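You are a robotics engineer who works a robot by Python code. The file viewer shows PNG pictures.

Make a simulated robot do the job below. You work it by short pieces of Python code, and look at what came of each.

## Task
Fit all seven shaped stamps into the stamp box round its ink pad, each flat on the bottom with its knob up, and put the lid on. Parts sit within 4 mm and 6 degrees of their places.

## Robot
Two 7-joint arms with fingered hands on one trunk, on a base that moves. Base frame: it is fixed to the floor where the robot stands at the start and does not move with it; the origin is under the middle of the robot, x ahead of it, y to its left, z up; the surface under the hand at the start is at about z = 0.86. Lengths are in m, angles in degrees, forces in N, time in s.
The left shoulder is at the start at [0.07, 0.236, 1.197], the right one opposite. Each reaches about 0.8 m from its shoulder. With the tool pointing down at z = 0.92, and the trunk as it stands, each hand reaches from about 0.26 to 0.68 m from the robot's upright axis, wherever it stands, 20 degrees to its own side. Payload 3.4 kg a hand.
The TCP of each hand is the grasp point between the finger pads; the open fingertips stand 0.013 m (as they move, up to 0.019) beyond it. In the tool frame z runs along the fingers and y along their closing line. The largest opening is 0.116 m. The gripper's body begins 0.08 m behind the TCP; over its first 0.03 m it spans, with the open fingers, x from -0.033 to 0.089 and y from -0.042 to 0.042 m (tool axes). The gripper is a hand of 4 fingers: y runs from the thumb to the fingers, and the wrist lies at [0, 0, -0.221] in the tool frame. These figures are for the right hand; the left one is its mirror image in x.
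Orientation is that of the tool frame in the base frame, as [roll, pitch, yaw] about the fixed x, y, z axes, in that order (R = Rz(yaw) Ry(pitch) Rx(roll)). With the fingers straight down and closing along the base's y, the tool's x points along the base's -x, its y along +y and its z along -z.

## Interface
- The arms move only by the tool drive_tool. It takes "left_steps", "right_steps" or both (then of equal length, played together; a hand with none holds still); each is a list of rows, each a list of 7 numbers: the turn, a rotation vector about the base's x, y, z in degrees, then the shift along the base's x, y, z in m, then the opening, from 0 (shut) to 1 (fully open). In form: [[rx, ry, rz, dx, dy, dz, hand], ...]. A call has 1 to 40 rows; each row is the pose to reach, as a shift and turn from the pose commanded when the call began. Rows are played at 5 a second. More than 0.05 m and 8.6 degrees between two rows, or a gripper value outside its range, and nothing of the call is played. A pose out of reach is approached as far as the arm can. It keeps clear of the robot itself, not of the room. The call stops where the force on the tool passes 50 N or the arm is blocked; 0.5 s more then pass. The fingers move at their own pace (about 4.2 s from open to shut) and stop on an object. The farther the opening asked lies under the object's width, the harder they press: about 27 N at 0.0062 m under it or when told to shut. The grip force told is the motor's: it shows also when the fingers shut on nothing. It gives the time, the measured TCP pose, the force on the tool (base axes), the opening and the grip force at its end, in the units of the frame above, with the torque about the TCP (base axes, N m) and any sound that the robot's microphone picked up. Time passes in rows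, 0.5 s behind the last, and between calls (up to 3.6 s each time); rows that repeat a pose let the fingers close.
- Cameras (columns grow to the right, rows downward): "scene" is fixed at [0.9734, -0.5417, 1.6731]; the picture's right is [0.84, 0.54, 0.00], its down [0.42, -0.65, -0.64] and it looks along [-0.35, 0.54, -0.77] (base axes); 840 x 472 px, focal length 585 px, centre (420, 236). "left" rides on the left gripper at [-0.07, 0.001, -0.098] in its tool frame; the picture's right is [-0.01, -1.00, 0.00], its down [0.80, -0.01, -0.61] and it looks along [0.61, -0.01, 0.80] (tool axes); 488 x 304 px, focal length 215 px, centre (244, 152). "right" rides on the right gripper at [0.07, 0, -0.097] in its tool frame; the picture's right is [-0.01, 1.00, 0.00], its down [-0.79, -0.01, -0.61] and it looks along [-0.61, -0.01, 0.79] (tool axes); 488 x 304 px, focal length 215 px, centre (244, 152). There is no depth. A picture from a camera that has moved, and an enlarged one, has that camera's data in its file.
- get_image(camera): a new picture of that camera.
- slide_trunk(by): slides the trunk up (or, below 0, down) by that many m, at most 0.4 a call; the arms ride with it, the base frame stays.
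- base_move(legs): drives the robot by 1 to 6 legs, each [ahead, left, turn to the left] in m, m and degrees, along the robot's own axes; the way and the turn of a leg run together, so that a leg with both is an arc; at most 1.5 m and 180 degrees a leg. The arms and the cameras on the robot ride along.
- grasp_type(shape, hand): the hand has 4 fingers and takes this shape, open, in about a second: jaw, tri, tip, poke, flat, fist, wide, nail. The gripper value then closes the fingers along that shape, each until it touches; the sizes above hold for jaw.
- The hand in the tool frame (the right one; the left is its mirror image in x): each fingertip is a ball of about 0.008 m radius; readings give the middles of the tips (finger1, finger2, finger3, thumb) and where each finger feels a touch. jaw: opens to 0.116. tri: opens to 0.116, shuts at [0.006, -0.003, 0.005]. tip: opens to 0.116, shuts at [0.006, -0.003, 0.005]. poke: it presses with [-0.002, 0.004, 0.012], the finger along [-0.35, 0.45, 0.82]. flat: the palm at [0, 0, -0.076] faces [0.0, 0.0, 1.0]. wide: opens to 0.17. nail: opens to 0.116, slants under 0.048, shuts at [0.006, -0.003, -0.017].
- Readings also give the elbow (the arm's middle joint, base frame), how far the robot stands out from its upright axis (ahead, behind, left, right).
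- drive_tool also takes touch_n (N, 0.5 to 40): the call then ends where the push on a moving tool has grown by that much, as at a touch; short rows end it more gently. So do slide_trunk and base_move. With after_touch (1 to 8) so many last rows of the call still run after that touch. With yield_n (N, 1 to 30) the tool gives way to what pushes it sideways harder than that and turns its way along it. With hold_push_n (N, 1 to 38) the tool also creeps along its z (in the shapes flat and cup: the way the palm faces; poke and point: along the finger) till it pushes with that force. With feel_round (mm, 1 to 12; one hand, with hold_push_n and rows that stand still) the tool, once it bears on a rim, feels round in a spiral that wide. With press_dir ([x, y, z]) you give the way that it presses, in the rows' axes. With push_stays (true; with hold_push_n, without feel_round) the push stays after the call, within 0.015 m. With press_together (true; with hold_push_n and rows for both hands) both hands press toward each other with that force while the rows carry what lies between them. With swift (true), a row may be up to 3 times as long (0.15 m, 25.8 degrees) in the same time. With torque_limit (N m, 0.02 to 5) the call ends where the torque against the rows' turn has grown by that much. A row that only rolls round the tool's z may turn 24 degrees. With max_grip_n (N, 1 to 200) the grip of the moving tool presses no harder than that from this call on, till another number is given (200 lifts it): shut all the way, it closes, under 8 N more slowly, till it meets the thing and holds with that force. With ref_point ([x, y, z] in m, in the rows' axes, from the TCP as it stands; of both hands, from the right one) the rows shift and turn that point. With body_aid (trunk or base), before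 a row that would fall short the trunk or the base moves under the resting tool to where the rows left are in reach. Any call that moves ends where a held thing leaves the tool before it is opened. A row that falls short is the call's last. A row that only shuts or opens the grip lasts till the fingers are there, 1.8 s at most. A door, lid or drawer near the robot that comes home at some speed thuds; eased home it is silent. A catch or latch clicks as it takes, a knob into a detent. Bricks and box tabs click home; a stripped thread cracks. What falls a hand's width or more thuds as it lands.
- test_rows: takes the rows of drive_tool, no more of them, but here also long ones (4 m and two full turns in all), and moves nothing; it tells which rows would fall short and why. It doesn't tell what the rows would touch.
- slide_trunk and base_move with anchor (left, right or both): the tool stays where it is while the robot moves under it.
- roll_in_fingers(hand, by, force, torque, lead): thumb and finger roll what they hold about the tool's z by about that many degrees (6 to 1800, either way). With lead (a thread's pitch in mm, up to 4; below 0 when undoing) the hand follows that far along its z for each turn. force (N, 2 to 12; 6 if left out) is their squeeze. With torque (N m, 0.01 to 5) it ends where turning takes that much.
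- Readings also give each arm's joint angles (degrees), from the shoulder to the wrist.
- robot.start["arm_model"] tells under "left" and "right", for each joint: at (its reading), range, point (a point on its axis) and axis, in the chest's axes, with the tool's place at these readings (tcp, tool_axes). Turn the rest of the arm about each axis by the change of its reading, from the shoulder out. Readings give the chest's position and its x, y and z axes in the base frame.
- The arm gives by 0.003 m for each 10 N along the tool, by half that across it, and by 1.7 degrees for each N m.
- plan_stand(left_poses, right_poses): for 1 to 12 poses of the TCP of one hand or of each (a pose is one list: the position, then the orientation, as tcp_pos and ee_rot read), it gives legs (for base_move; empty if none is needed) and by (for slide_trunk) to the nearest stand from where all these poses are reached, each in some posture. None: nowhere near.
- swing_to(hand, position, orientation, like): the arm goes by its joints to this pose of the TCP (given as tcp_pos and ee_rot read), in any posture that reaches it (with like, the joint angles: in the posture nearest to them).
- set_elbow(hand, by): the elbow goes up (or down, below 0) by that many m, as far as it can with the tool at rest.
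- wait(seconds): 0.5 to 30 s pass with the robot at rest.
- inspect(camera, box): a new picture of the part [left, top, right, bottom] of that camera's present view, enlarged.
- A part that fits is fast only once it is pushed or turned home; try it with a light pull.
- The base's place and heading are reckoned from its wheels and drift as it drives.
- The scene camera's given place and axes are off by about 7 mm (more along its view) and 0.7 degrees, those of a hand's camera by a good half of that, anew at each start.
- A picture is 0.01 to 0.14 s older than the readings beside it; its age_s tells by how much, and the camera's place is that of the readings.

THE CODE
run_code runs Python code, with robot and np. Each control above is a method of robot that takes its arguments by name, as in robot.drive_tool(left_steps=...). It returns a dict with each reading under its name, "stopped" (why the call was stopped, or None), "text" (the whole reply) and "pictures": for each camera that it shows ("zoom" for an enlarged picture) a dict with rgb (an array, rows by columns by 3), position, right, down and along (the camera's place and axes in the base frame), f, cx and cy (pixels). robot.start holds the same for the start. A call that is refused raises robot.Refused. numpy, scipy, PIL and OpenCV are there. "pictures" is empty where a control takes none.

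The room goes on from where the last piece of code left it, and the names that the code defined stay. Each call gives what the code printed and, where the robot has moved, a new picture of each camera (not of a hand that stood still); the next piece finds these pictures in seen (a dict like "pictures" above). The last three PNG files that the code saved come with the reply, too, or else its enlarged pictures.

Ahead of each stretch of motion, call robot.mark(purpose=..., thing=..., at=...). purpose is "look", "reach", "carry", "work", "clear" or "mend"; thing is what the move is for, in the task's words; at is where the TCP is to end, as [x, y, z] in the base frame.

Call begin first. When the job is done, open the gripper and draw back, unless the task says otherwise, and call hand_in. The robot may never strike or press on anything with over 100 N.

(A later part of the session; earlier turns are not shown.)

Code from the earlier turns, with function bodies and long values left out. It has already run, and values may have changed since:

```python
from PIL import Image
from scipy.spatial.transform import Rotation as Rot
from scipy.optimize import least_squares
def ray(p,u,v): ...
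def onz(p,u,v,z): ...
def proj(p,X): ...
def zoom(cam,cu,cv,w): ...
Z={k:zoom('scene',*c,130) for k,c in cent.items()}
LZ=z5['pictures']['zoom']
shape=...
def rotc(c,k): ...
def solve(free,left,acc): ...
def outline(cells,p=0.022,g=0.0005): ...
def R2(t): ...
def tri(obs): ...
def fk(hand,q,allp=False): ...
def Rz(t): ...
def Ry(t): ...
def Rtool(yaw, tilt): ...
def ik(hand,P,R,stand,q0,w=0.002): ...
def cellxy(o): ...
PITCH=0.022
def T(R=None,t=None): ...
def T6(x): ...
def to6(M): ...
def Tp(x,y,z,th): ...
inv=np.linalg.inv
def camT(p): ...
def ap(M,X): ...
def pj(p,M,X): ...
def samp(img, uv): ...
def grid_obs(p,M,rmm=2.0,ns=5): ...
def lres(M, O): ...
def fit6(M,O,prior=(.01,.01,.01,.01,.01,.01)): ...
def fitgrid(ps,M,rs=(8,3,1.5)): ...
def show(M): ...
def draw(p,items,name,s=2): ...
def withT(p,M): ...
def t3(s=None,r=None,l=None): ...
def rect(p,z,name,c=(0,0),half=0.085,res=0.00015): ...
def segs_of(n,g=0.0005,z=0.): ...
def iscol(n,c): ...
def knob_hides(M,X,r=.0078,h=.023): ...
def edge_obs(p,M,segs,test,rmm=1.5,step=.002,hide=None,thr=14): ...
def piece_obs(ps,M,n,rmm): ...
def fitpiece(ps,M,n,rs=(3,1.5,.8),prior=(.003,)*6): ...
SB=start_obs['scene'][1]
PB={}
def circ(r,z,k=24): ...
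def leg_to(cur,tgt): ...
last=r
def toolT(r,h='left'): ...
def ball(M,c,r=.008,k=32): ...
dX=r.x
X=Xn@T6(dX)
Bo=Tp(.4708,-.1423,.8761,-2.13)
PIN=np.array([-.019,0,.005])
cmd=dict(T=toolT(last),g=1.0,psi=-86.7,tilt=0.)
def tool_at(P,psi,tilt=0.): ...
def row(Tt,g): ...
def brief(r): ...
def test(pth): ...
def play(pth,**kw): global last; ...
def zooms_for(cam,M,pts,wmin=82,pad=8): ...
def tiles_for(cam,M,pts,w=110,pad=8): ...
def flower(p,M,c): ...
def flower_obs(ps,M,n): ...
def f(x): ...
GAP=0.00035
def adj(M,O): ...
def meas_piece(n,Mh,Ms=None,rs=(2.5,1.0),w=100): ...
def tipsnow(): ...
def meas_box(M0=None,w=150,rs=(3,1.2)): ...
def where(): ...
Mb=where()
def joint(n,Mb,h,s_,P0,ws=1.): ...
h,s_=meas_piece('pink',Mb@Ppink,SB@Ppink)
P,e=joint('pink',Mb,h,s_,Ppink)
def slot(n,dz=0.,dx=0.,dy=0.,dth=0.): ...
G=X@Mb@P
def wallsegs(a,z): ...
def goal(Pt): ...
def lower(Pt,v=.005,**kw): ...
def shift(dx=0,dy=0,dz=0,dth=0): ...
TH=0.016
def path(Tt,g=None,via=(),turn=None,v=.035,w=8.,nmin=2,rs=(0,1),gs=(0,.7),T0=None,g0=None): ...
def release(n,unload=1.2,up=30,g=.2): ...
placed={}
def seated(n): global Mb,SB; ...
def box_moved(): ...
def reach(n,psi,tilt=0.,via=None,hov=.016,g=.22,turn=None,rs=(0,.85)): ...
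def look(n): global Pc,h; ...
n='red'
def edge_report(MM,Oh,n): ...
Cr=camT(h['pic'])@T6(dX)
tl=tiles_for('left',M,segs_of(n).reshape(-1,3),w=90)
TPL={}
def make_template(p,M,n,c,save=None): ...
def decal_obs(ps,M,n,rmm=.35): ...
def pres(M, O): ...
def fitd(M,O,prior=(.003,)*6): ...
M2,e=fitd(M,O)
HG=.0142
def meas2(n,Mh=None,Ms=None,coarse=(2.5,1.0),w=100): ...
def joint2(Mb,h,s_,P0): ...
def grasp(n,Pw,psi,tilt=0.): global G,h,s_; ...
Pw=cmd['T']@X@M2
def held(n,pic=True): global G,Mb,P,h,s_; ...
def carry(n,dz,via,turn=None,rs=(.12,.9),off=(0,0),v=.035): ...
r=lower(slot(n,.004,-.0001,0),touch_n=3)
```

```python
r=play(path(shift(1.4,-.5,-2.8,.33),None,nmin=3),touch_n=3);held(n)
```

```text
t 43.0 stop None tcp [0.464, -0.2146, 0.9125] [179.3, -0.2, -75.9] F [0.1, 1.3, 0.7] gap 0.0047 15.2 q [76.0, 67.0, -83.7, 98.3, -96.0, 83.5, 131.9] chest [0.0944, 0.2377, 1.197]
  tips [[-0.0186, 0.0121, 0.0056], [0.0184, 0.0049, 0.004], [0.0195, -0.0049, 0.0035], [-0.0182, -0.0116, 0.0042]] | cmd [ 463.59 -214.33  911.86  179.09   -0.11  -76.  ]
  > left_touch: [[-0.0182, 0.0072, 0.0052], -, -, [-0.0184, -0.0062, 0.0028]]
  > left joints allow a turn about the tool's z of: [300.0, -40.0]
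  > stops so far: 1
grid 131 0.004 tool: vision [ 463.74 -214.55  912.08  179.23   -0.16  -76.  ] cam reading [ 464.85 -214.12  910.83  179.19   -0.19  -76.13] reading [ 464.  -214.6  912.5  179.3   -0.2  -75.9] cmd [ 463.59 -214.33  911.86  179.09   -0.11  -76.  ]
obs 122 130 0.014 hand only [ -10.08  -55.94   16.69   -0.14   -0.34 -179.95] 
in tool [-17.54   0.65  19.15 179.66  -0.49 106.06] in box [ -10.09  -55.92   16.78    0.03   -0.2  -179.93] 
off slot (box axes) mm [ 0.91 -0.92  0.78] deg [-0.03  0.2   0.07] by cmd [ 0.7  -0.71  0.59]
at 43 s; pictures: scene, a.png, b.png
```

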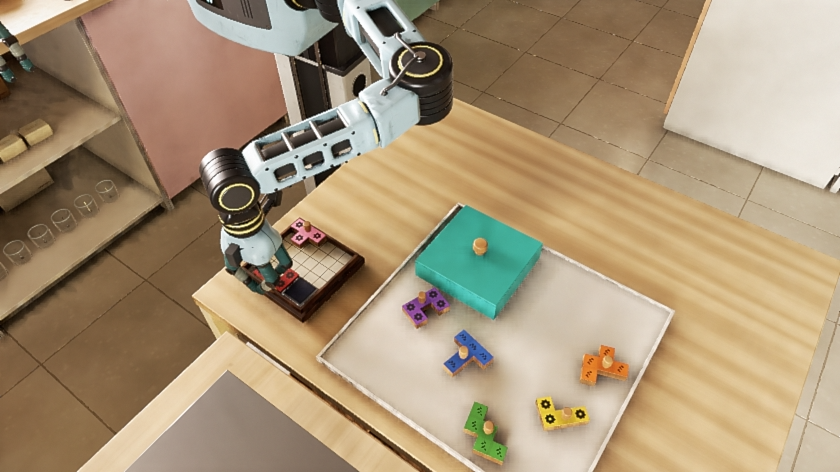

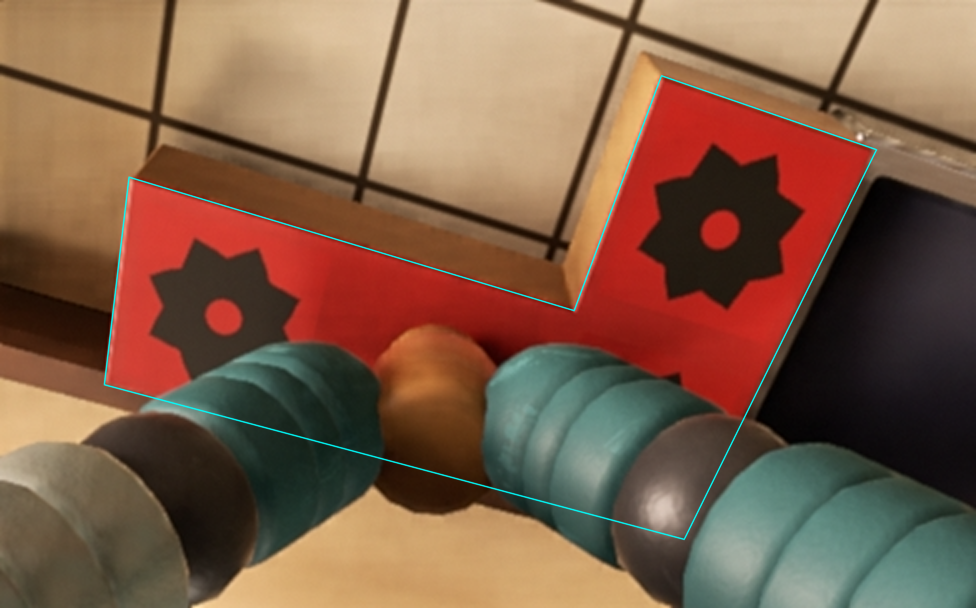

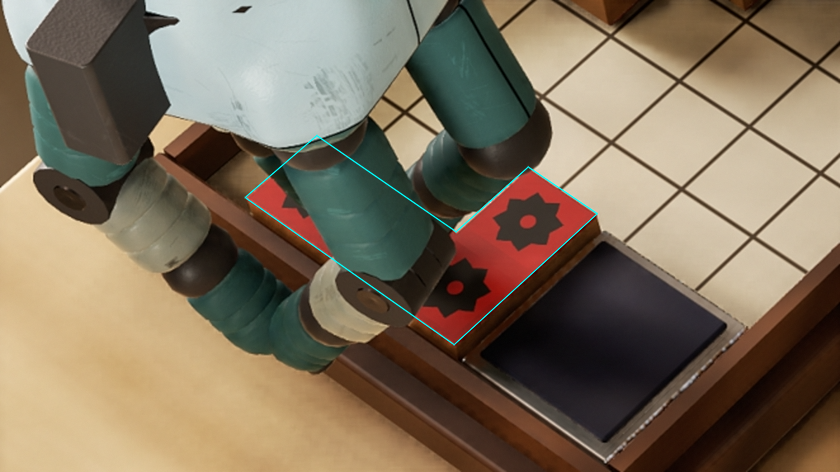

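```python
def box_moved():
    global SB,Bo,PB
    p=zoom('scene',301,266,150);M,O,e=fitgrid([p],SB,rs=(1.5,));M=fit6(SB,O,(.003,.003,100,100,100,.003));d=inv(SB)@M
    print('box shift in scene view',to6(d).round(2),len(O))
    if len(O)>25:
        SB=M;Bo=Bo@d
        for k in PB:PB[k]=inv(d)@PB[k]
    return p
def seated(n):
    global Mb
    p=box_moved();Image.fromarray(p['rgb']).save('a.png')
    P0=Tp(*P[:2,3],TH,show(P)[5]);_,s_=meas2(n,None,SB@P0);P1=inv(SB)@s_['M']
    Mb=where();h,_=meas2(n,Mb@P1);P1,e=joint2(Mb,h,s_,P1);placed[n]=P1
    print(n,'seated: off slot mm',((P1[:3,3]-slot(n)[:3,3])*1000).round(2),'deg',np.degrees(Rot.from_matrix(P1[:3,:3]@slot(n)[:3,:3].T).as_rotvec()).round(2),len(h['O']),len(s_['O']),round(e,3))
r=release('red stamp',unload=0);seated('red')
q=withT(LZ,inv(SB))
for z in (.034,.038,.042):
    c=np.array([onz(q,*u,z) for u in [(186,238),(368,35),(648,175),(478,402)]]);print(z,(c[:,:2]*1000).round(1).tolist(),c.mean(0))
print('bottom',[onz(q,*u,-.010)*1000 for u in [(185,291),(471,454),(637,228)]])
for z in (.05,.055,.06,.065):print(z,onz(q,422,177,z))
```

```text
t 45.6 stop None tcp [0.4629, -0.2136, 0.9427] [179.3, -0.2, -75.9] F [1.0, 0.0, 0.4] gap 0.0234 0.1 q [78.5, 67.7, -81.7, 99.5, -94.4, 87.6, 132.2] chest [0.0943, 0.2377, 1.197]
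  tips [[-0.0184, 0.0201, 0.0053], [0.0188, 0.0197, 0.0043], [0.0184, -0.02, 0.0038], [-0.0186, -0.0186, 0.005]] | cmd [ 463.59 -214.33  941.86  179.09   -0.11  -76.  ]
  > left joints allow a turn about the tool's z of: [300.0, -40.0]
  > stops so far: 1
box shift in scene view [-0.    0.04  0.    0.    0.    0.  ] 126
grid 58 0.004 tool: vision [ 463.2  -213.81  941.27  179.25   -0.18  -76.  ] cam reading [ 464.62 -214.98  940.76  179.17   -0.22  -76.12] reading [ 462.9 -213.6  942.7  179.3   -0.2  -75.9] cmd [ 463.59 -214.33  941.86  179.09   -0.11  -76.  ]
red seated: off slot mm [ 0.68 -0.95  0.05] deg [ 0.01 -0.01  0.02] 183 178 0.01
0.034 [[169.1, 104.7], [164.4, 258.8], [319.4, 262.8], [323.5, 109.1]] [0.2441 0.1839 0.034 ]
0.038 [[171.1, 102.3], [166.3, 255.6], [320.5, 259.6], [324.6, 106.7]] [0.2456 0.1811 0.038 ]
0.042 [[173.0, 99.9], [168.3, 252.4], [321.7, 256.3], [325.7, 104.3]] [0.2472 0.1782 0.042 ]
bottom [array([166.7826, 105.7894, -10.    ]), array([323.387 , 110.7212, -10.    ]), array([318.9649, 266.1106, -10.    ])]
0.05 [0.242  0.1874 0.05  ]
0.055 [0.2439 0.1838 0.055 ]
0.06 [0.2459 0.1802 0.06  ]
0.065 [0.2479 0.1766 0.065 ]
at 46 s; pictures: scene, left, a.png
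```

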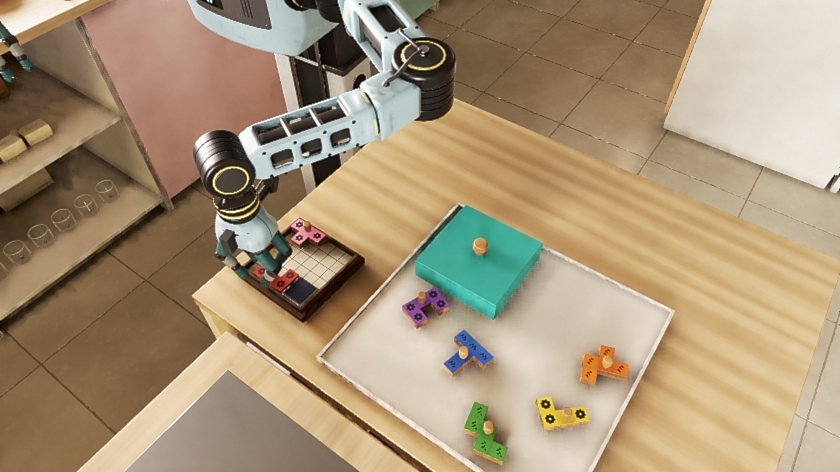

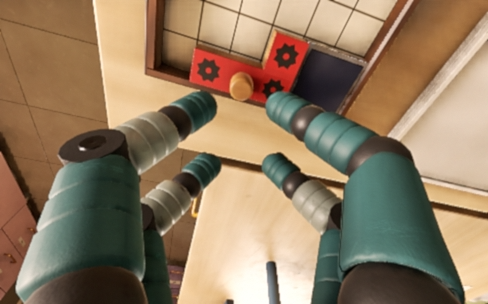

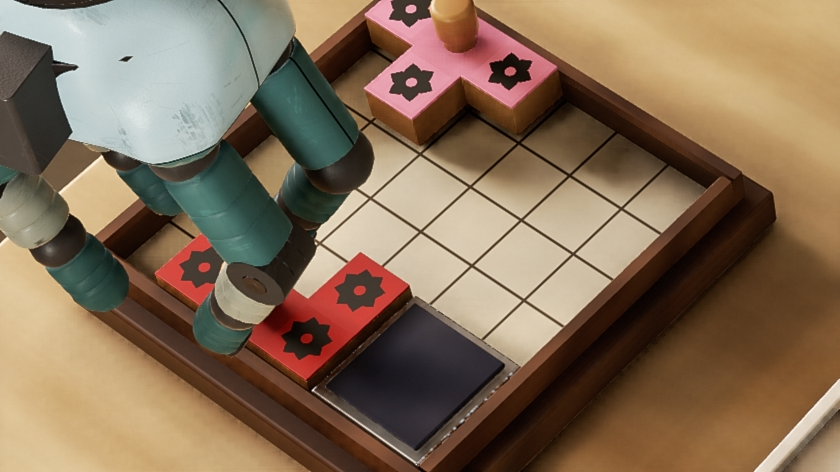

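```python
def look(n,cell=None):
    global Mh,Cr,big,tl
    big=zooms_for('left',inv(cmd['T']@X)@Bo@PB[n],segs_of(n).reshape(-1,3),pad=22);Cr=camT(big)@T6(dX)
    M=inv(Cr)@Bo@PB[n];lv=(.003,.003,.1,100,100,.003)
    for r_ in (5,2.5,1.2): M=fit6(M,adj(M,piece_obs([big],M,n,r_)),lv)
    tl=tiles_for('left',M,segs_of(n).reshape(-1,3),w=95);F=flower_obs(tl+[big],M,n)
    if len(F)>=4: M=fit6(M,np.vstack([F]*10),(.003,.003,.003,100,100,.003))
    if cell is None: cell=min(shape[n][1:],key=lambda c:pj(big,M,np.r_[np.array(c)*PITCH,0])[1])
    pc_=zooms_for('left',M,np.array([[cell[0]*PITCH+a,cell[1]*PITCH+b,0] for a in(-.0095,.0095) for b in(-.0095,.0095)]),pad=1)
    k=make_template(pc_,M,n,cell,'b.png')
    for rm in (.6,.3): O=decal_obs(tl,M,n,rm);M,e=fitd(M,O,(.003,.003,.003,100,100,.003))
    Mh=M;print('flowers',len(F)//2,'tpl',k,'obs',len(O),e.std().round(3),'free',show(Cr@fitd(M,O)[0]),'\nexpected',show(Bo@PB[n]),'by cmd',show(cmd['T']@X@M),'cam reading',show(Cr@M)[:3],'reading',show(toolT(last)@X@M)[:3])
    draw(big,[(M,segs_of(n,GAP),(0,255,255))],'a.png',2)
n='purple'
r=reach(n,80,via=([.03,0,.035],[-.015,-.012,.06]))
if r: look(n)
```

```text
[[0.467, -0.195, 0.944], [0.516, -0.176, 0.958], [0.586, -0.143, 0.96], [0.652, -0.108, 0.945], [0.684, -0.09, 0.92], [0.687, -0.088, 0.912]]
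every row is in reach
t 48.3 stop None tcp [0.6852, -0.1066, 0.9178] [-179.9, 0.2, -99.7] F [0.6, -0.2, 0.3] gap 0.0249 0.1 q [71.0, 92.9, -81.9, 87.6, -88.8, 79.3, 71.6] chest [0.0952, 0.2379, 1.1971]
  tips [[-0.0185, 0.0212, 0.0052], [0.0194, 0.0205, 0.0043], [0.0187, -0.0214, 0.004], [-0.0189, -0.0197, 0.0058]] | cmd [ 684.02 -106.52  917.2  -180.      0.   -100.  ]
  > left joints allow a turn about the tool's z of: [240.0, -100.0]
  > stops so far: 1
flowers 4 tpl 64 obs 227 0.018 free [687.45 -88.34 881.62   0.09   0.02 -21.21] 
expected [687.32 -87.81 882.     0.    -0.   -21.06] by cmd [687.09 -88.95 881.75  -0.32  -0.07 -21.33] cam reading [687.45 -88.36 881.56] reading [688.26 -88.9  882.41]
at 48 s; pictures: scene, left, b.png, a.png
```

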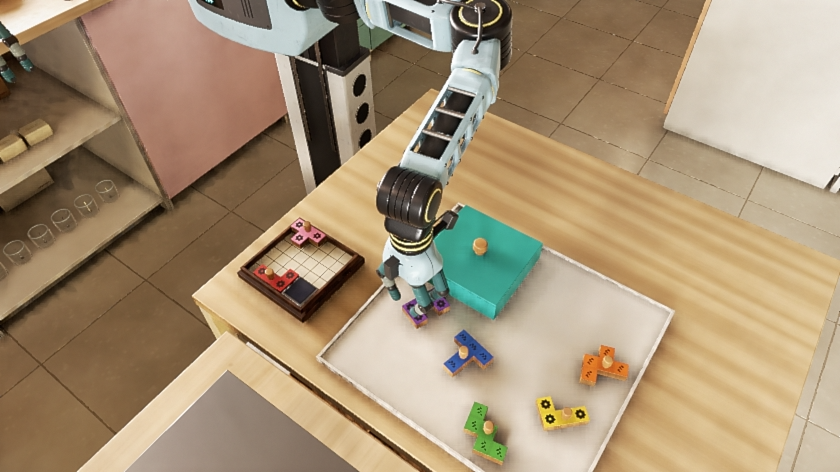

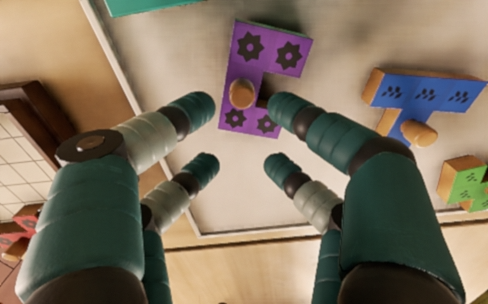

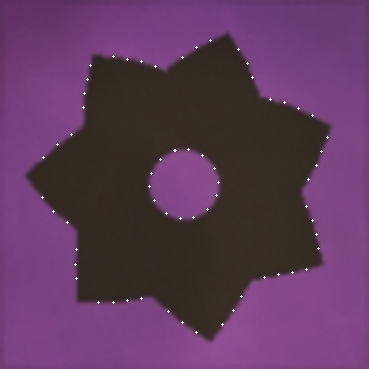

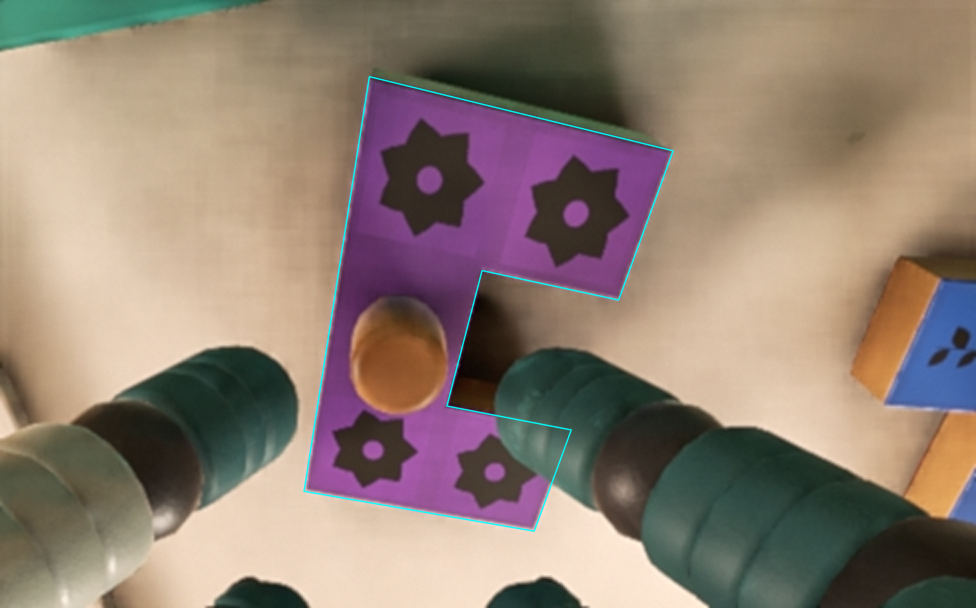

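```python
Pw=Bo@PB[n];Pw[:3,3]=[.6872,-.0884,.8818]
grasp(n,Pw,80)
```

```text
t 51.2 stop None tcp [0.6842, -0.1069, 0.9011] [-179.9, 0.2, -99.7] F [0.1, 0.3, -0.2] gap 0.0094 15.0 q [69.4, 91.9, -83.0, 86.4, -88.7, 76.5, 71.4] chest [0.0953, 0.2379, 1.1971]
  tips [[-0.0189, 0.012, 0.0033], [0.0187, 0.0044, 0.0031], [0.0183, -0.0051, 0.0024], [-0.0187, -0.0122, 0.0025]] | cmd [ 684.39 -107.2   901.   -180.      0.   -100.  ]
  > left_touch: [[-0.0177, 0.0068, 0.0034], -, -, [-0.0182, -0.0071, 0.0032]]
  > left joints allow a turn about the tool's z of: [240.0, -100.0]
  > stops so far: 1
obs 175 0.016 76 in tool [ -18.8     0.26   16.84 -179.97   -0.63  -79.77] pinch in piece [ 0.09  0.25 11.84] moved [0.12 0.5  0.45 0.47 0.7  1.04]
at 51 s; pictures: scene, left, a.png
```

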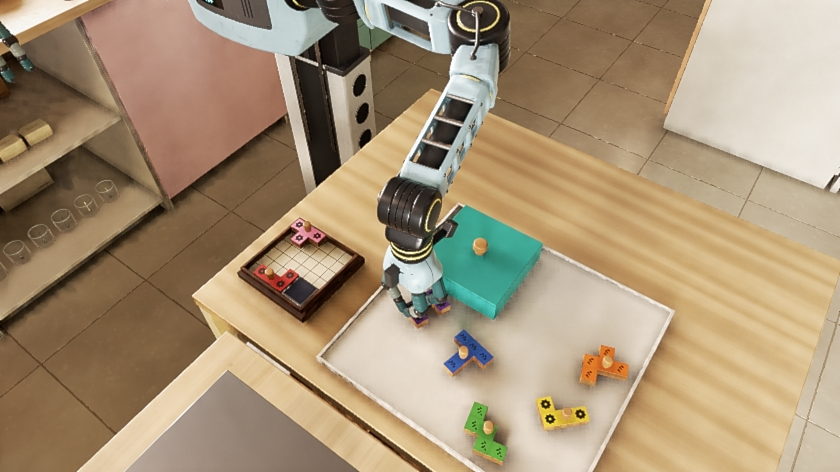

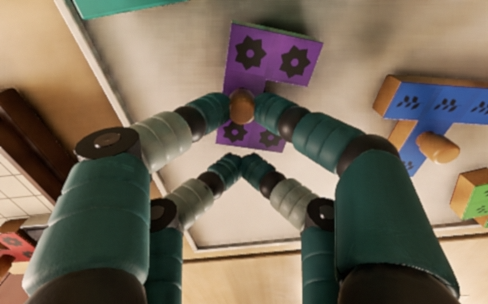

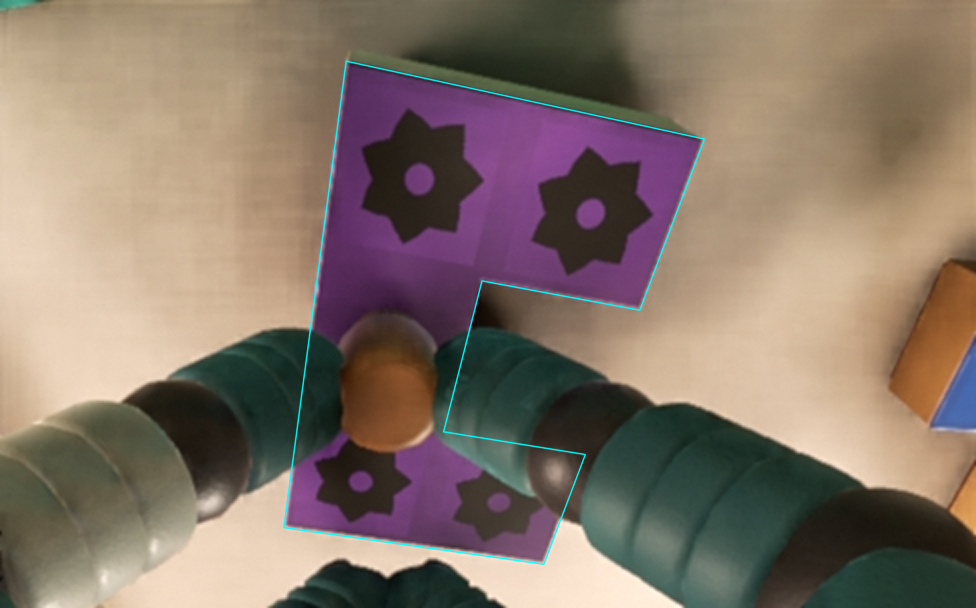

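```python
r=carry(n,.016,([[0,-.004,.07],[-.01,-.03,.075]],[[0.02,-.01,.045],[0,0,.035]]),turn=-161,rs=(.12,.95))
if r: held(n)
```

```text
[[0.688, -0.089, 0.899], [0.687, -0.09, 0.912], [0.685, -0.093, 0.929], [0.677, -0.098, 0.945], [0.663, -0.104, 0.954], [0.646, -0.108, 0.959], [0.628, -0.111, 0.962], [0.61, -0.113, 0.962], [0.592, -0.115, 0.961], [0.574, -0.115, 0.958], [0.556, -0.115, 0.954], [0.54, -0.114, 0.946], [0.529, -0.112, 0.932], [0.527, -0.112, 0.922], [0.527, -0.112, 0.92]]
t 57.3 stop None tcp [0.5256, -0.0928, 0.9257] [-179.3, -0.5, 98.4] F [0.6, -0.5, 0.5] gap 0.0089 15.5 q [73.1, 95.6, -83.1, 119.6, -92.8, 80.4, -60.7] chest [0.0945, 0.2397, 1.1965]
  tips [[-0.019, 0.0122, 0.0041], [0.0187, 0.0044, 0.0031], [0.0183, -0.0051, 0.0024], [-0.0187, -0.0122, 0.0025]] | cmd [ 524.26  -92.77  924.99 -179.38   -0.14   98.1 ]
  > left_touch: [[-0.0172, 0.0069, 0.0042], -, -, [-0.0194, -0.0062, 0.0029]]
  > left joints allow a turn about the tool's z of: [110.0, -230.0]
  > stops so far: 1
grid 140 0.003 tool: vision [ 525.24  -92.07  924.87 -179.31   -0.34   98.32] cam reading [ 525.31  -91.11  924.54 -179.27   -0.34   98.31] reading [ 525.6  -92.8  925.7 -179.3   -0.5   98.4] cmd [ 524.26  -92.77  924.99 -179.38   -0.14   98.1 ]
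obs 212 189 0.014 hand only [  55.59   33.73   31.67    0.03   -1.44 -179.65] 
in tool [ -18.81   -0.14   16.93 -179.7     0.68  -79.9 ] in box [  55.6    33.72   31.73    0.09   -1.43 -179.64] 
off slot (box axes) mm [ 0.6   0.72 15.73] deg [-0.09  1.43  0.36] by cmd [-0.4  -0.09 15.92]
at 57 s; pictures: scene, left, a.png, b.png
```

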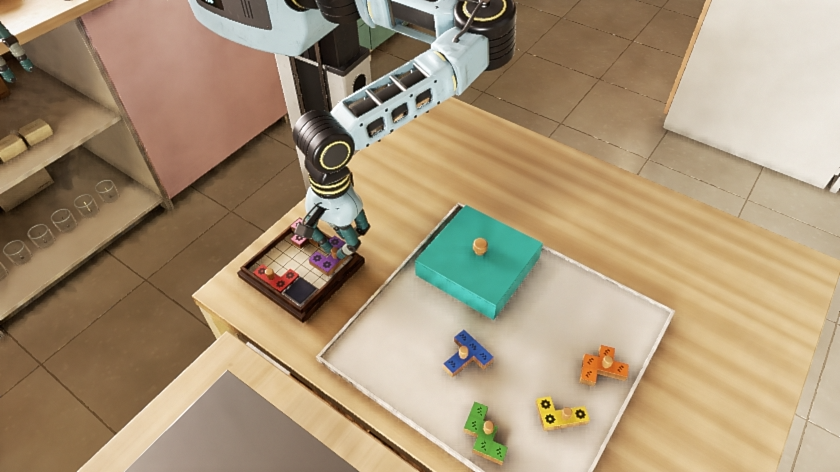

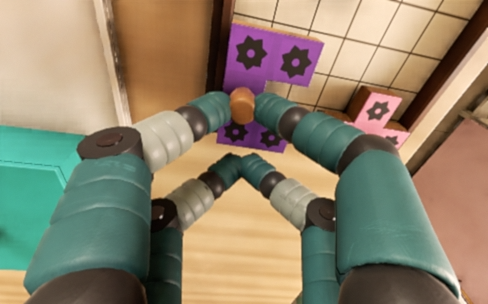

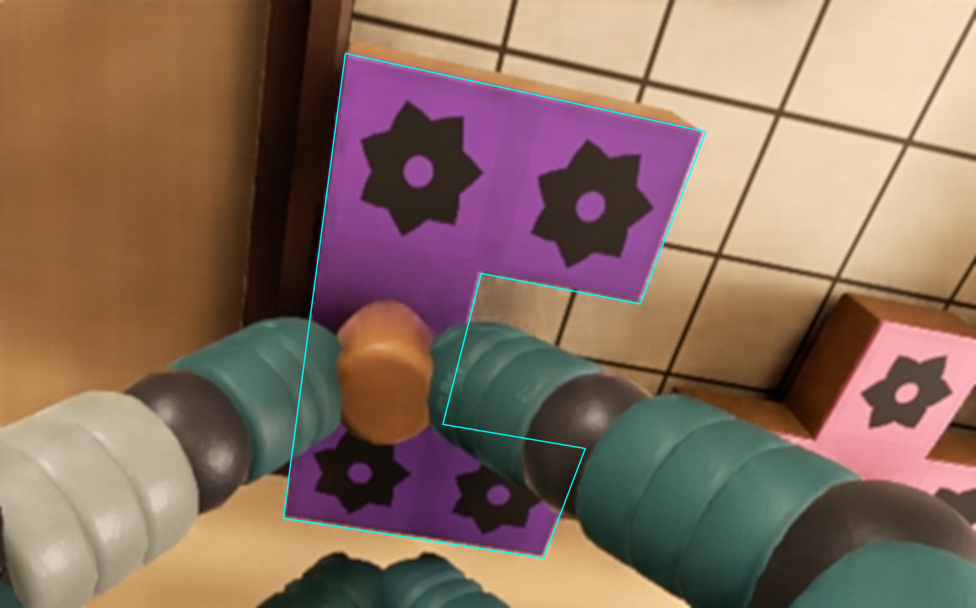

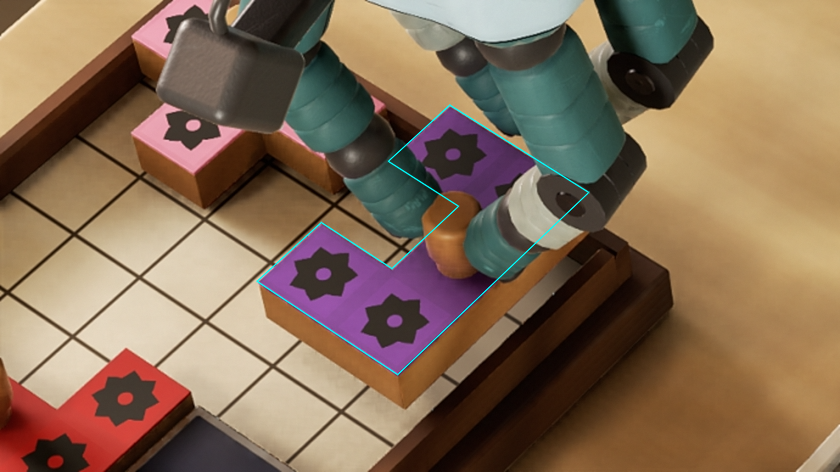

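```python
def goal(Pt,k=.25):
    A=Bo@P@inv(G);B=Bo@Pt@inv(G)
    dR=Rot.from_matrix(A[:3,:3]@cmd['T'][:3,:3].T).as_rotvec();R=Rot.from_rotvec(-.5*dR).as_matrix()@B[:3,:3]
    e=(Bo@P)[:3,3]-(cmd['T']@G)[:3,3]
    return T(R,(Bo@Pt)[:3,3]-k*e-R@G[:3,3])
r=lower(slot(n,.005,.0001,.0001),touch_n=3);held(n)
```

```text
t 58.6 stop None tcp [0.525, -0.0929, 0.914] [179.4, -0.1, 97.8] F [0.4, -0.3, 1.0] gap 0.0089 15.0 q [71.8, 94.9, -83.9, 120.1, -95.4, 79.2, -59.5] chest [0.0945, 0.2397, 1.1965]
  tips [[-0.019, 0.0122, 0.0041], [0.0187, 0.0044, 0.0031], [0.0183, -0.0051, 0.0024], [-0.0187, -0.0122, 0.0025]] | cmd [524.18 -92.82 914.1  179.23  -0.08  97.86]
  > left_touch: [[-0.0177, 0.0066, 0.0034], -, -, [-0.0198, -0.0068, 0.0035]]
  > left joints allow a turn about the tool's z of: [110.0, -230.0]
  > stops so far: 1
grid 127 0.004 tool: vision [524.61 -91.94 914.11 179.28  -0.06  97.85] cam reading [524.55 -92.34 914.38 179.26   0.01  97.74] reading [525.  -92.9 914.  179.4  -0.1  97.8] cmd [524.18 -92.82 914.1  179.23  -0.08  97.86]
obs 211 182 0.018 hand only [ 55.21  33.7   21.     0.43  -0.04 180.  ] 
in tool [ -18.88   -0.19   17.07 -179.5     0.75  -80.01] in box [ 55.2   33.71  20.92   0.32  -0.05 179.98] 
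off slot (box axes) mm [0.2  0.71 4.92] deg [-0.32  0.05 -0.02] by cmd [-0.18 -0.17  4.9 ]
at 59 s; pictures: scene, left, a.png, b.png
```

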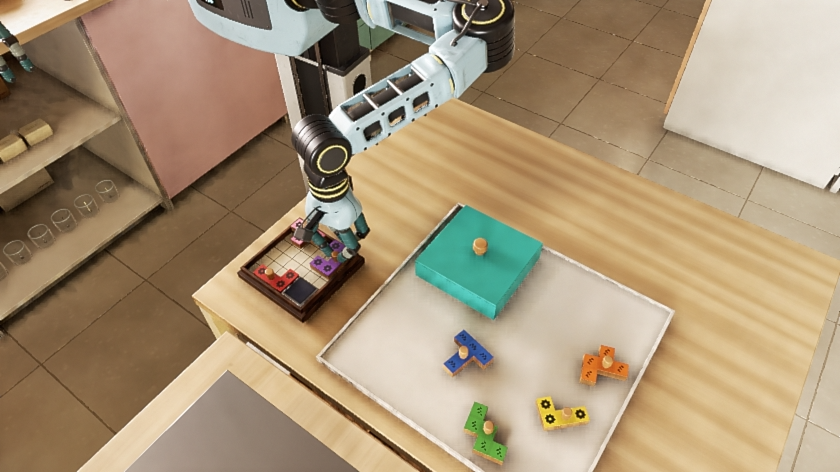

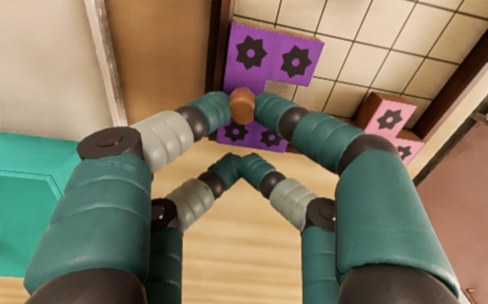

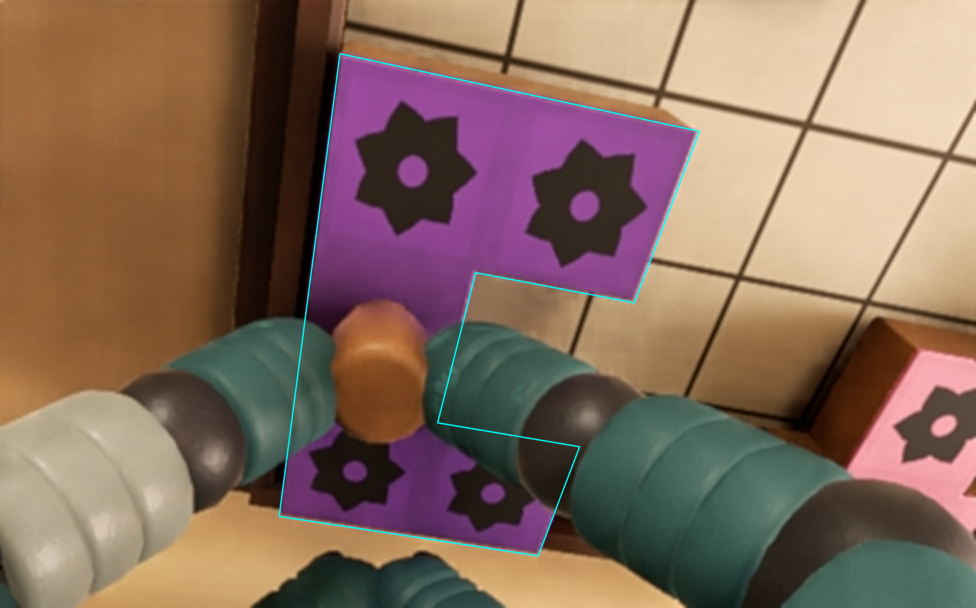

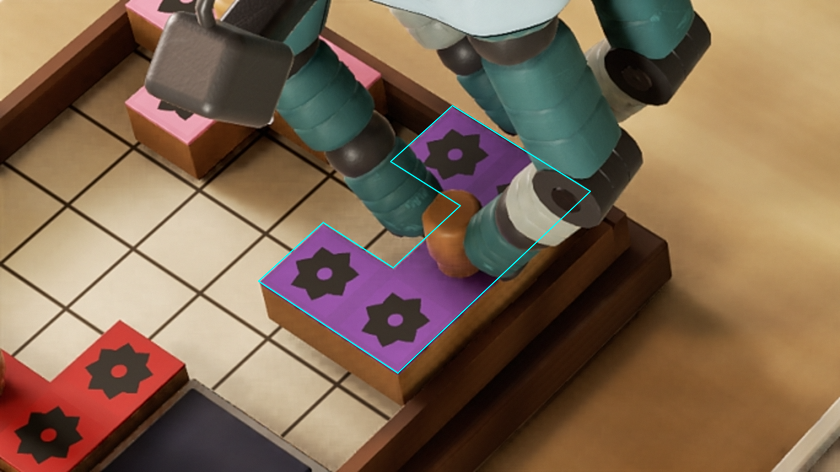

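```python
r=play(path(shift(.45,-.1,-3.6),None,nmin=3),touch_n=3);held(n,False)
if not r['stopped'] and P[2,3]<TH+.0022:
    r=release('purple stamp',unload=0.5);seated(n)
```

```text
t 59.5 stop None tcp [0.5252, -0.0936, 0.9112] [179.4, -0.1, 97.8] F [-0.3, 0.2, 0.1] gap 0.0084 15.0 q [71.5, 94.6, -84.1, 119.7, -95.6, 78.7, -59.5] chest [0.0945, 0.2397, 1.1965]
  tips [[-0.0192, 0.0113, 0.0035], [0.0187, 0.0044, 0.0031], [0.0183, -0.0051, 0.0024], [-0.0191, -0.0121, 0.0041]] | cmd [524.63 -92.93 910.5  179.23  -0.08  97.86]
  > left_touch: [[-0.0184, 0.0059, 0.0048], -, -, [-0.0182, -0.0065, 0.004]]
  > left joints allow a turn about the tool's z of: [110.0, -230.0]
  > stops so far: 1
grid 128 0.004 tool: vision [524.96 -92.5  910.94 179.29  -0.1   97.89] cam reading [525.01 -93.12 910.16 179.16  -0.06  97.83] reading [525.2 -93.6 911.2 179.4  -0.1  97.8] cmd [524.63 -92.93 910.5  179.23  -0.08  97.86]
obs 213 184 0.014 hand only [ 55.63  33.28  17.7   -0.24   1.09 179.91] 
in tool [-18.78  -0.13  17.11 179.97  -0.37 -79.9 ] in box [ 55.63  33.28  17.69  -0.25   1.06 179.91] 
off slot (box axes) mm [0.63 0.28 1.69] deg [ 0.25 -1.06 -0.08] by cmd [ 0.32 -0.17  1.26]
t 61.8 stop None tcp [0.5257, -0.0917, 0.9383] [179.4, 0.0, 97.8] F [0.3, -0.4, 0.6] gap 0.0223 0.0 q [73.4, 96.1, -80.8, 121.2, -92.9, 83.1, -60.0] chest [0.0944, 0.2399, 1.1965]
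  tips [[-0.019, 0.0186, 0.0048], [0.0191, 0.0191, 0.0044], [0.0192, -0.0197, 0.0044], [-0.019, -0.0202, 0.0047]] | cmd [524.63 -92.93 940.5  179.23  -0.08  97.86]
  > left joints allow a turn about the tool's z of: [110.0, -230.0]
  > stops so far: 1
box shift in scene view [ 0.  0.  0.  0.  0. -0.] 119
grid 148 0.005 tool: vision [525.02 -90.48 938.68 179.32   0.08  97.87] cam reading [525.1  -90.88 939.06 179.36  -0.05  97.88] reading [525.7 -91.7 938.3 179.4   0.   97.8] cmd [524.63 -92.93 940.5  179.23  -0.08  97.86]
purple seated: off slot mm [ 0.73 -0.18  0.09] deg [-0.12  0.    0.06] 203 209 0.015
at 62 s; pictures: scene, left, a.png
```

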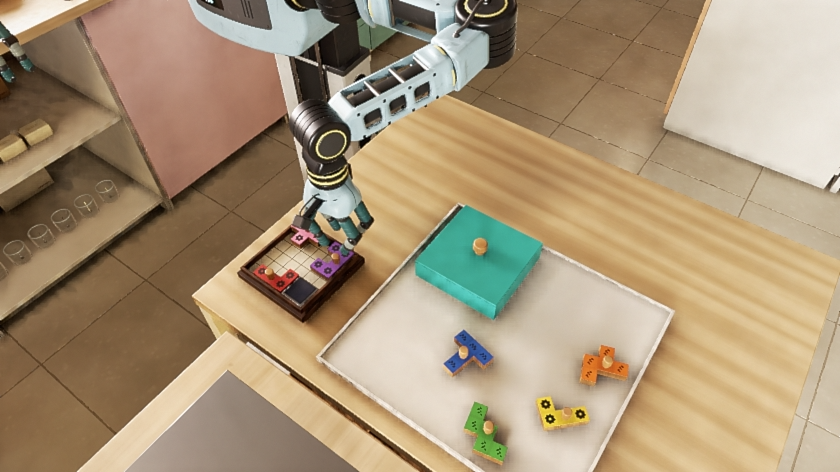

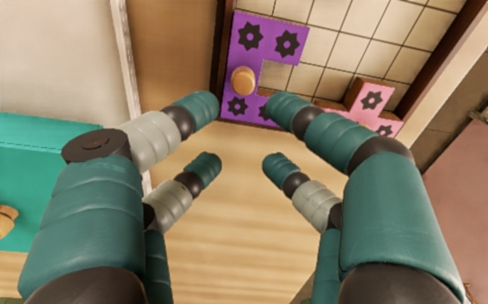

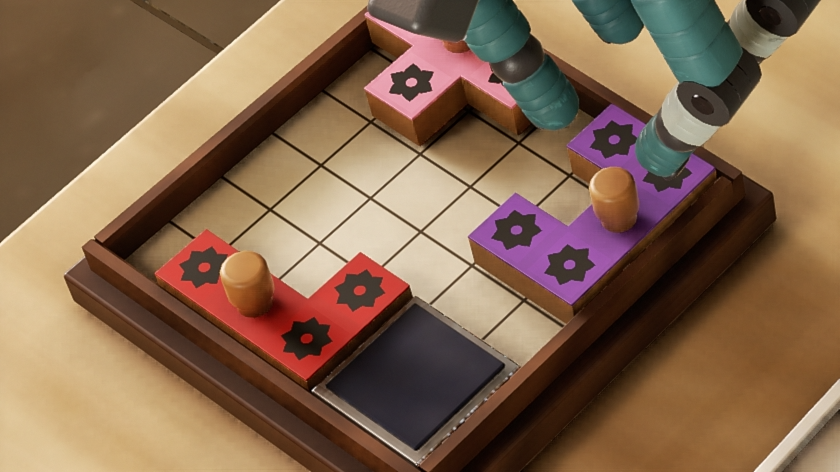

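```python
n='blue'
r=reach(n,-110,via=([.03,-.005,.03],[-.02,0,.06]))
if r: look(n)
```

```text
[[0.536, -0.113, 0.941], [0.584, -0.118, 0.954], [0.654, -0.124, 0.958], [0.724, -0.129, 0.951], [0.781, -0.133, 0.93], [0.795, -0.133, 0.914]]
every row is in reach
t 64.6 stop None tcp [0.8023, -0.1139, 0.9185] [-179.8, 0.1, 70.2] F [-0.4, 0.4, -0.1] gap 0.0242 0.0 q [76.5, 77.0, -84.6, 43.9, -86.2, 82.5, -146.6] chest [0.095, 0.2388, 1.1973]
  tips [[-0.019, 0.0207, 0.0037], [0.0194, 0.0195, 0.0046], [0.0194, -0.0208, 0.0046], [-0.0193, -0.0211, 0.0046]] | cmd [ 801.99 -115.62  917.2   180.      0.     70.  ]
  > left joints allow a turn about the tool's z of: [20.0, -320.0]
  > stops so far: 1
flowers 0 tpl 55 obs 135 0.038 free [ 796.54 -133.57  881.48    0.48    0.01  -13.61] 
expected [ 795.49 -133.47  882.      0.      0.    -13.5 ] by cmd [ 795.7  -135.26  881.11    0.22   -0.26  -13.79] cam reading [ 796.51 -133.64  881.81] reading [ 795.94 -133.57  882.45]
at 65 s; pictures: scene, left, b.png, a.png
```

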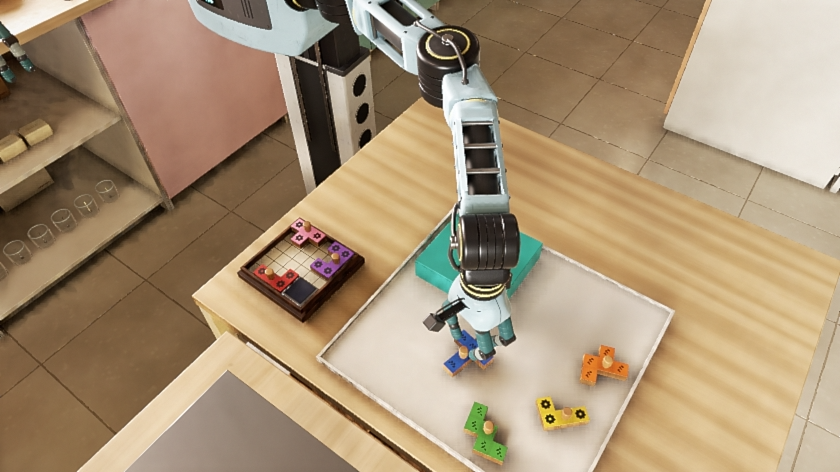

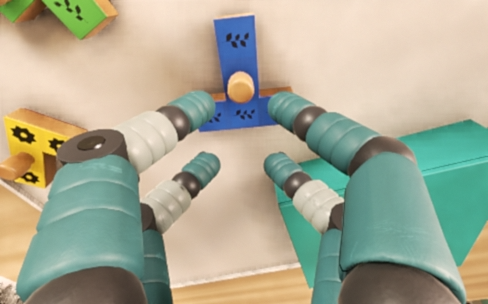

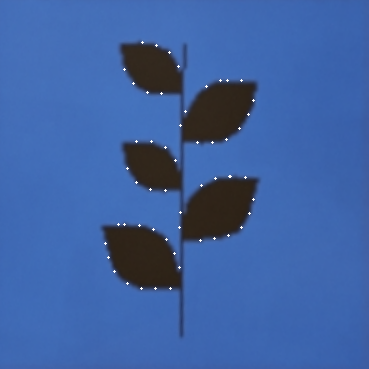

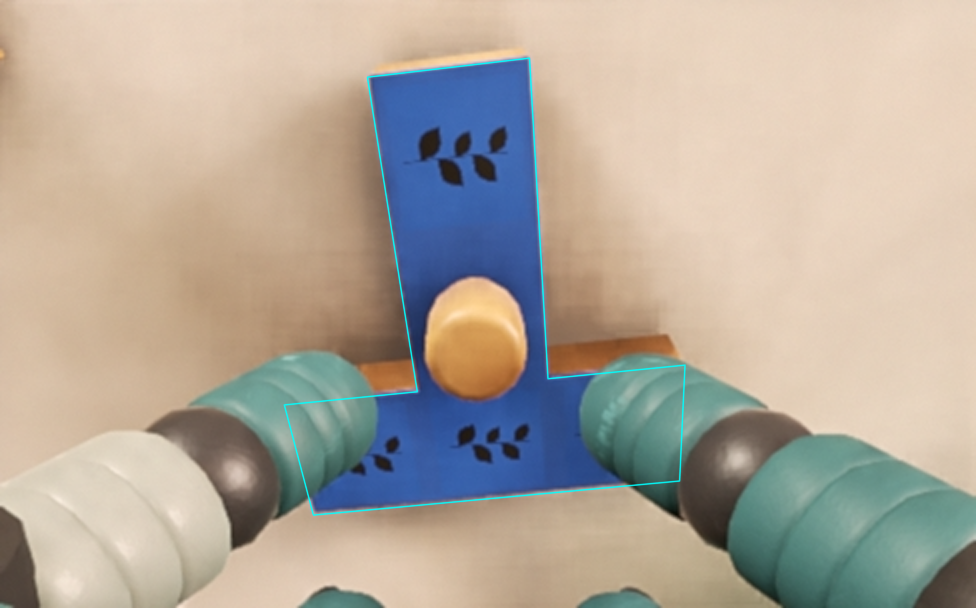

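```python
def tie(n,cell):
    global Mh
    pc_=zooms_for('left',Mh,np.array([[cell[0]*PITCH+a,cell[1]*PITCH+b,0] for a in(-.0095,.0095) for b in(-.0095,.0095)]),pad=1)
    for _ in range(2):
        make_template(pc_,Mh,n,cell,'b.png');O=decal_obs(tl,Mh,n,.3);Mh,e=fitd(Mh,O,(.003,.003,.003,100,100,.003))
    print('hand',len(O),e.std().round(3),show(Cr@Mh),show(Cr@fitd(Mh,O)[0]))
    Ms=SB@PB[n]
    for rm in (.6,.3): O=decal_obs([Z[n]],Ms,n,rm);Ms,e=fitd(Ms,O,(.003,.003,100,100,100,.003))
    print('scene',len(O),e.std().round(3),show(inv(SB)@Ms),show(inv(SB)@fitd(Ms,O)[0]))
    res=[]
    for M,ps in ((Mh,tl),(Ms,[Z[n]])):
        O=adj(M,piece_obs(ps,M,n,.9));edge_report(M,O,n);M2,e=fitd(M,O,(.003,.003,100,100,100,100));res.append(to6(inv(M)@M2)[:2]);print(' shift',res[-1])
    return Ms,res
Ms,res=tie(n,(0,-1))
```

```text
hand 121 0.019 [ 796.48 -133.66  881.88    0.      0.    -13.6 ] [ 796.47 -133.69  881.99   -0.15    0.05  -13.6 ]
scene 200 0.031 [324.31  21.07   5.9    0.     0.   -11.42] [324.37  20.95   6.13   0.02   0.04 -11.42]
[1. 0.] 18 slope 0.43 out 0.2 0.03
[ 0. -1.] 64 slope -0.05 out -0.04 0.04
[1. 0.] 18 slope 0.08 out 0.08 0.01
[0. 1.] 66 slope -0.12 out -0.12 0.03
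[1. 0.] 18 slope 0.43 out 0.2 0.03
[0. 1.] 1 slope -0.29 out -0.29 0.0
[-1.  0.] 52 slope -0.59 out -0.4 0.03
 shift [-0.0498 -0.2869]
[1. 0.] 18 slope 0.43 out 0.17 0.05
[ 0. -1.] 16 slope -0.37 out -0.19 0.03
[1. 0.] 9 slope 0.37 out 0.11 0.07
[0. 1.] 21 slope 0.35 out -0.19 0.03
[1. 0.] 18 slope 0.43 out 0.17 0.05
[0. 1.] 9 slope 0.32 out -0.19 0.0
[-1.  0.] 31 slope -0.45 out -0.34 0.06
[ 0. -1.] 9 slope -0.4 out -0.16 0.03
 shift [ 0.0001 -0.2529]
at 65 s; pictures: b.png
```

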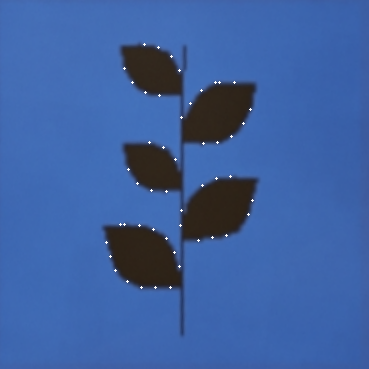

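```python
TPL[n][:,1]+=.00015;PB[n]=inv(SB)@Ms@T(None,[0,-.00015,0])
Pw=Bo@PB[n];Pw[:3,3]=[.7956,-.1340,.8816]
grasp(n,Pw,-110)
```

```text
t 67.5 stop None tcp [0.8039, -0.1152, 0.9003] [-179.9, 0.1, 70.2] F [0.1, -0.1, -0.1] gap 0.0067 9.3 q [74.1, 75.5, -84.9, 41.6, -84.6, 80.1, -147.6] chest [0.0951, 0.2388, 1.1973]
  tips [[-0.0194, 0.0123, 0.005], [0.0188, 0.0035, 0.0044], [0.0186, -0.0065, 0.0041], [-0.0191, -0.0133, 0.0039]] | cmd [ 801.63 -115.97  900.8   180.      0.     70.  ]
  > left_touch: [[-0.0197, 0.006, 0.0052], -, -, [-0.0202, -0.0074, 0.004]]
  > left joints allow a turn about the tool's z of: [20.0, -320.0]
  > stops so far: 1
obs 97 0.023 119 in tool [-21.48  -0.22  17.44 179.01  -0.51  84.32] pinch in piece [ 0.35  2.23 12.48] moved [ 0.09 -0.5   0.13 -0.96  0.52 -0.56]
at 67 s; pictures: scene, left, a.png
```

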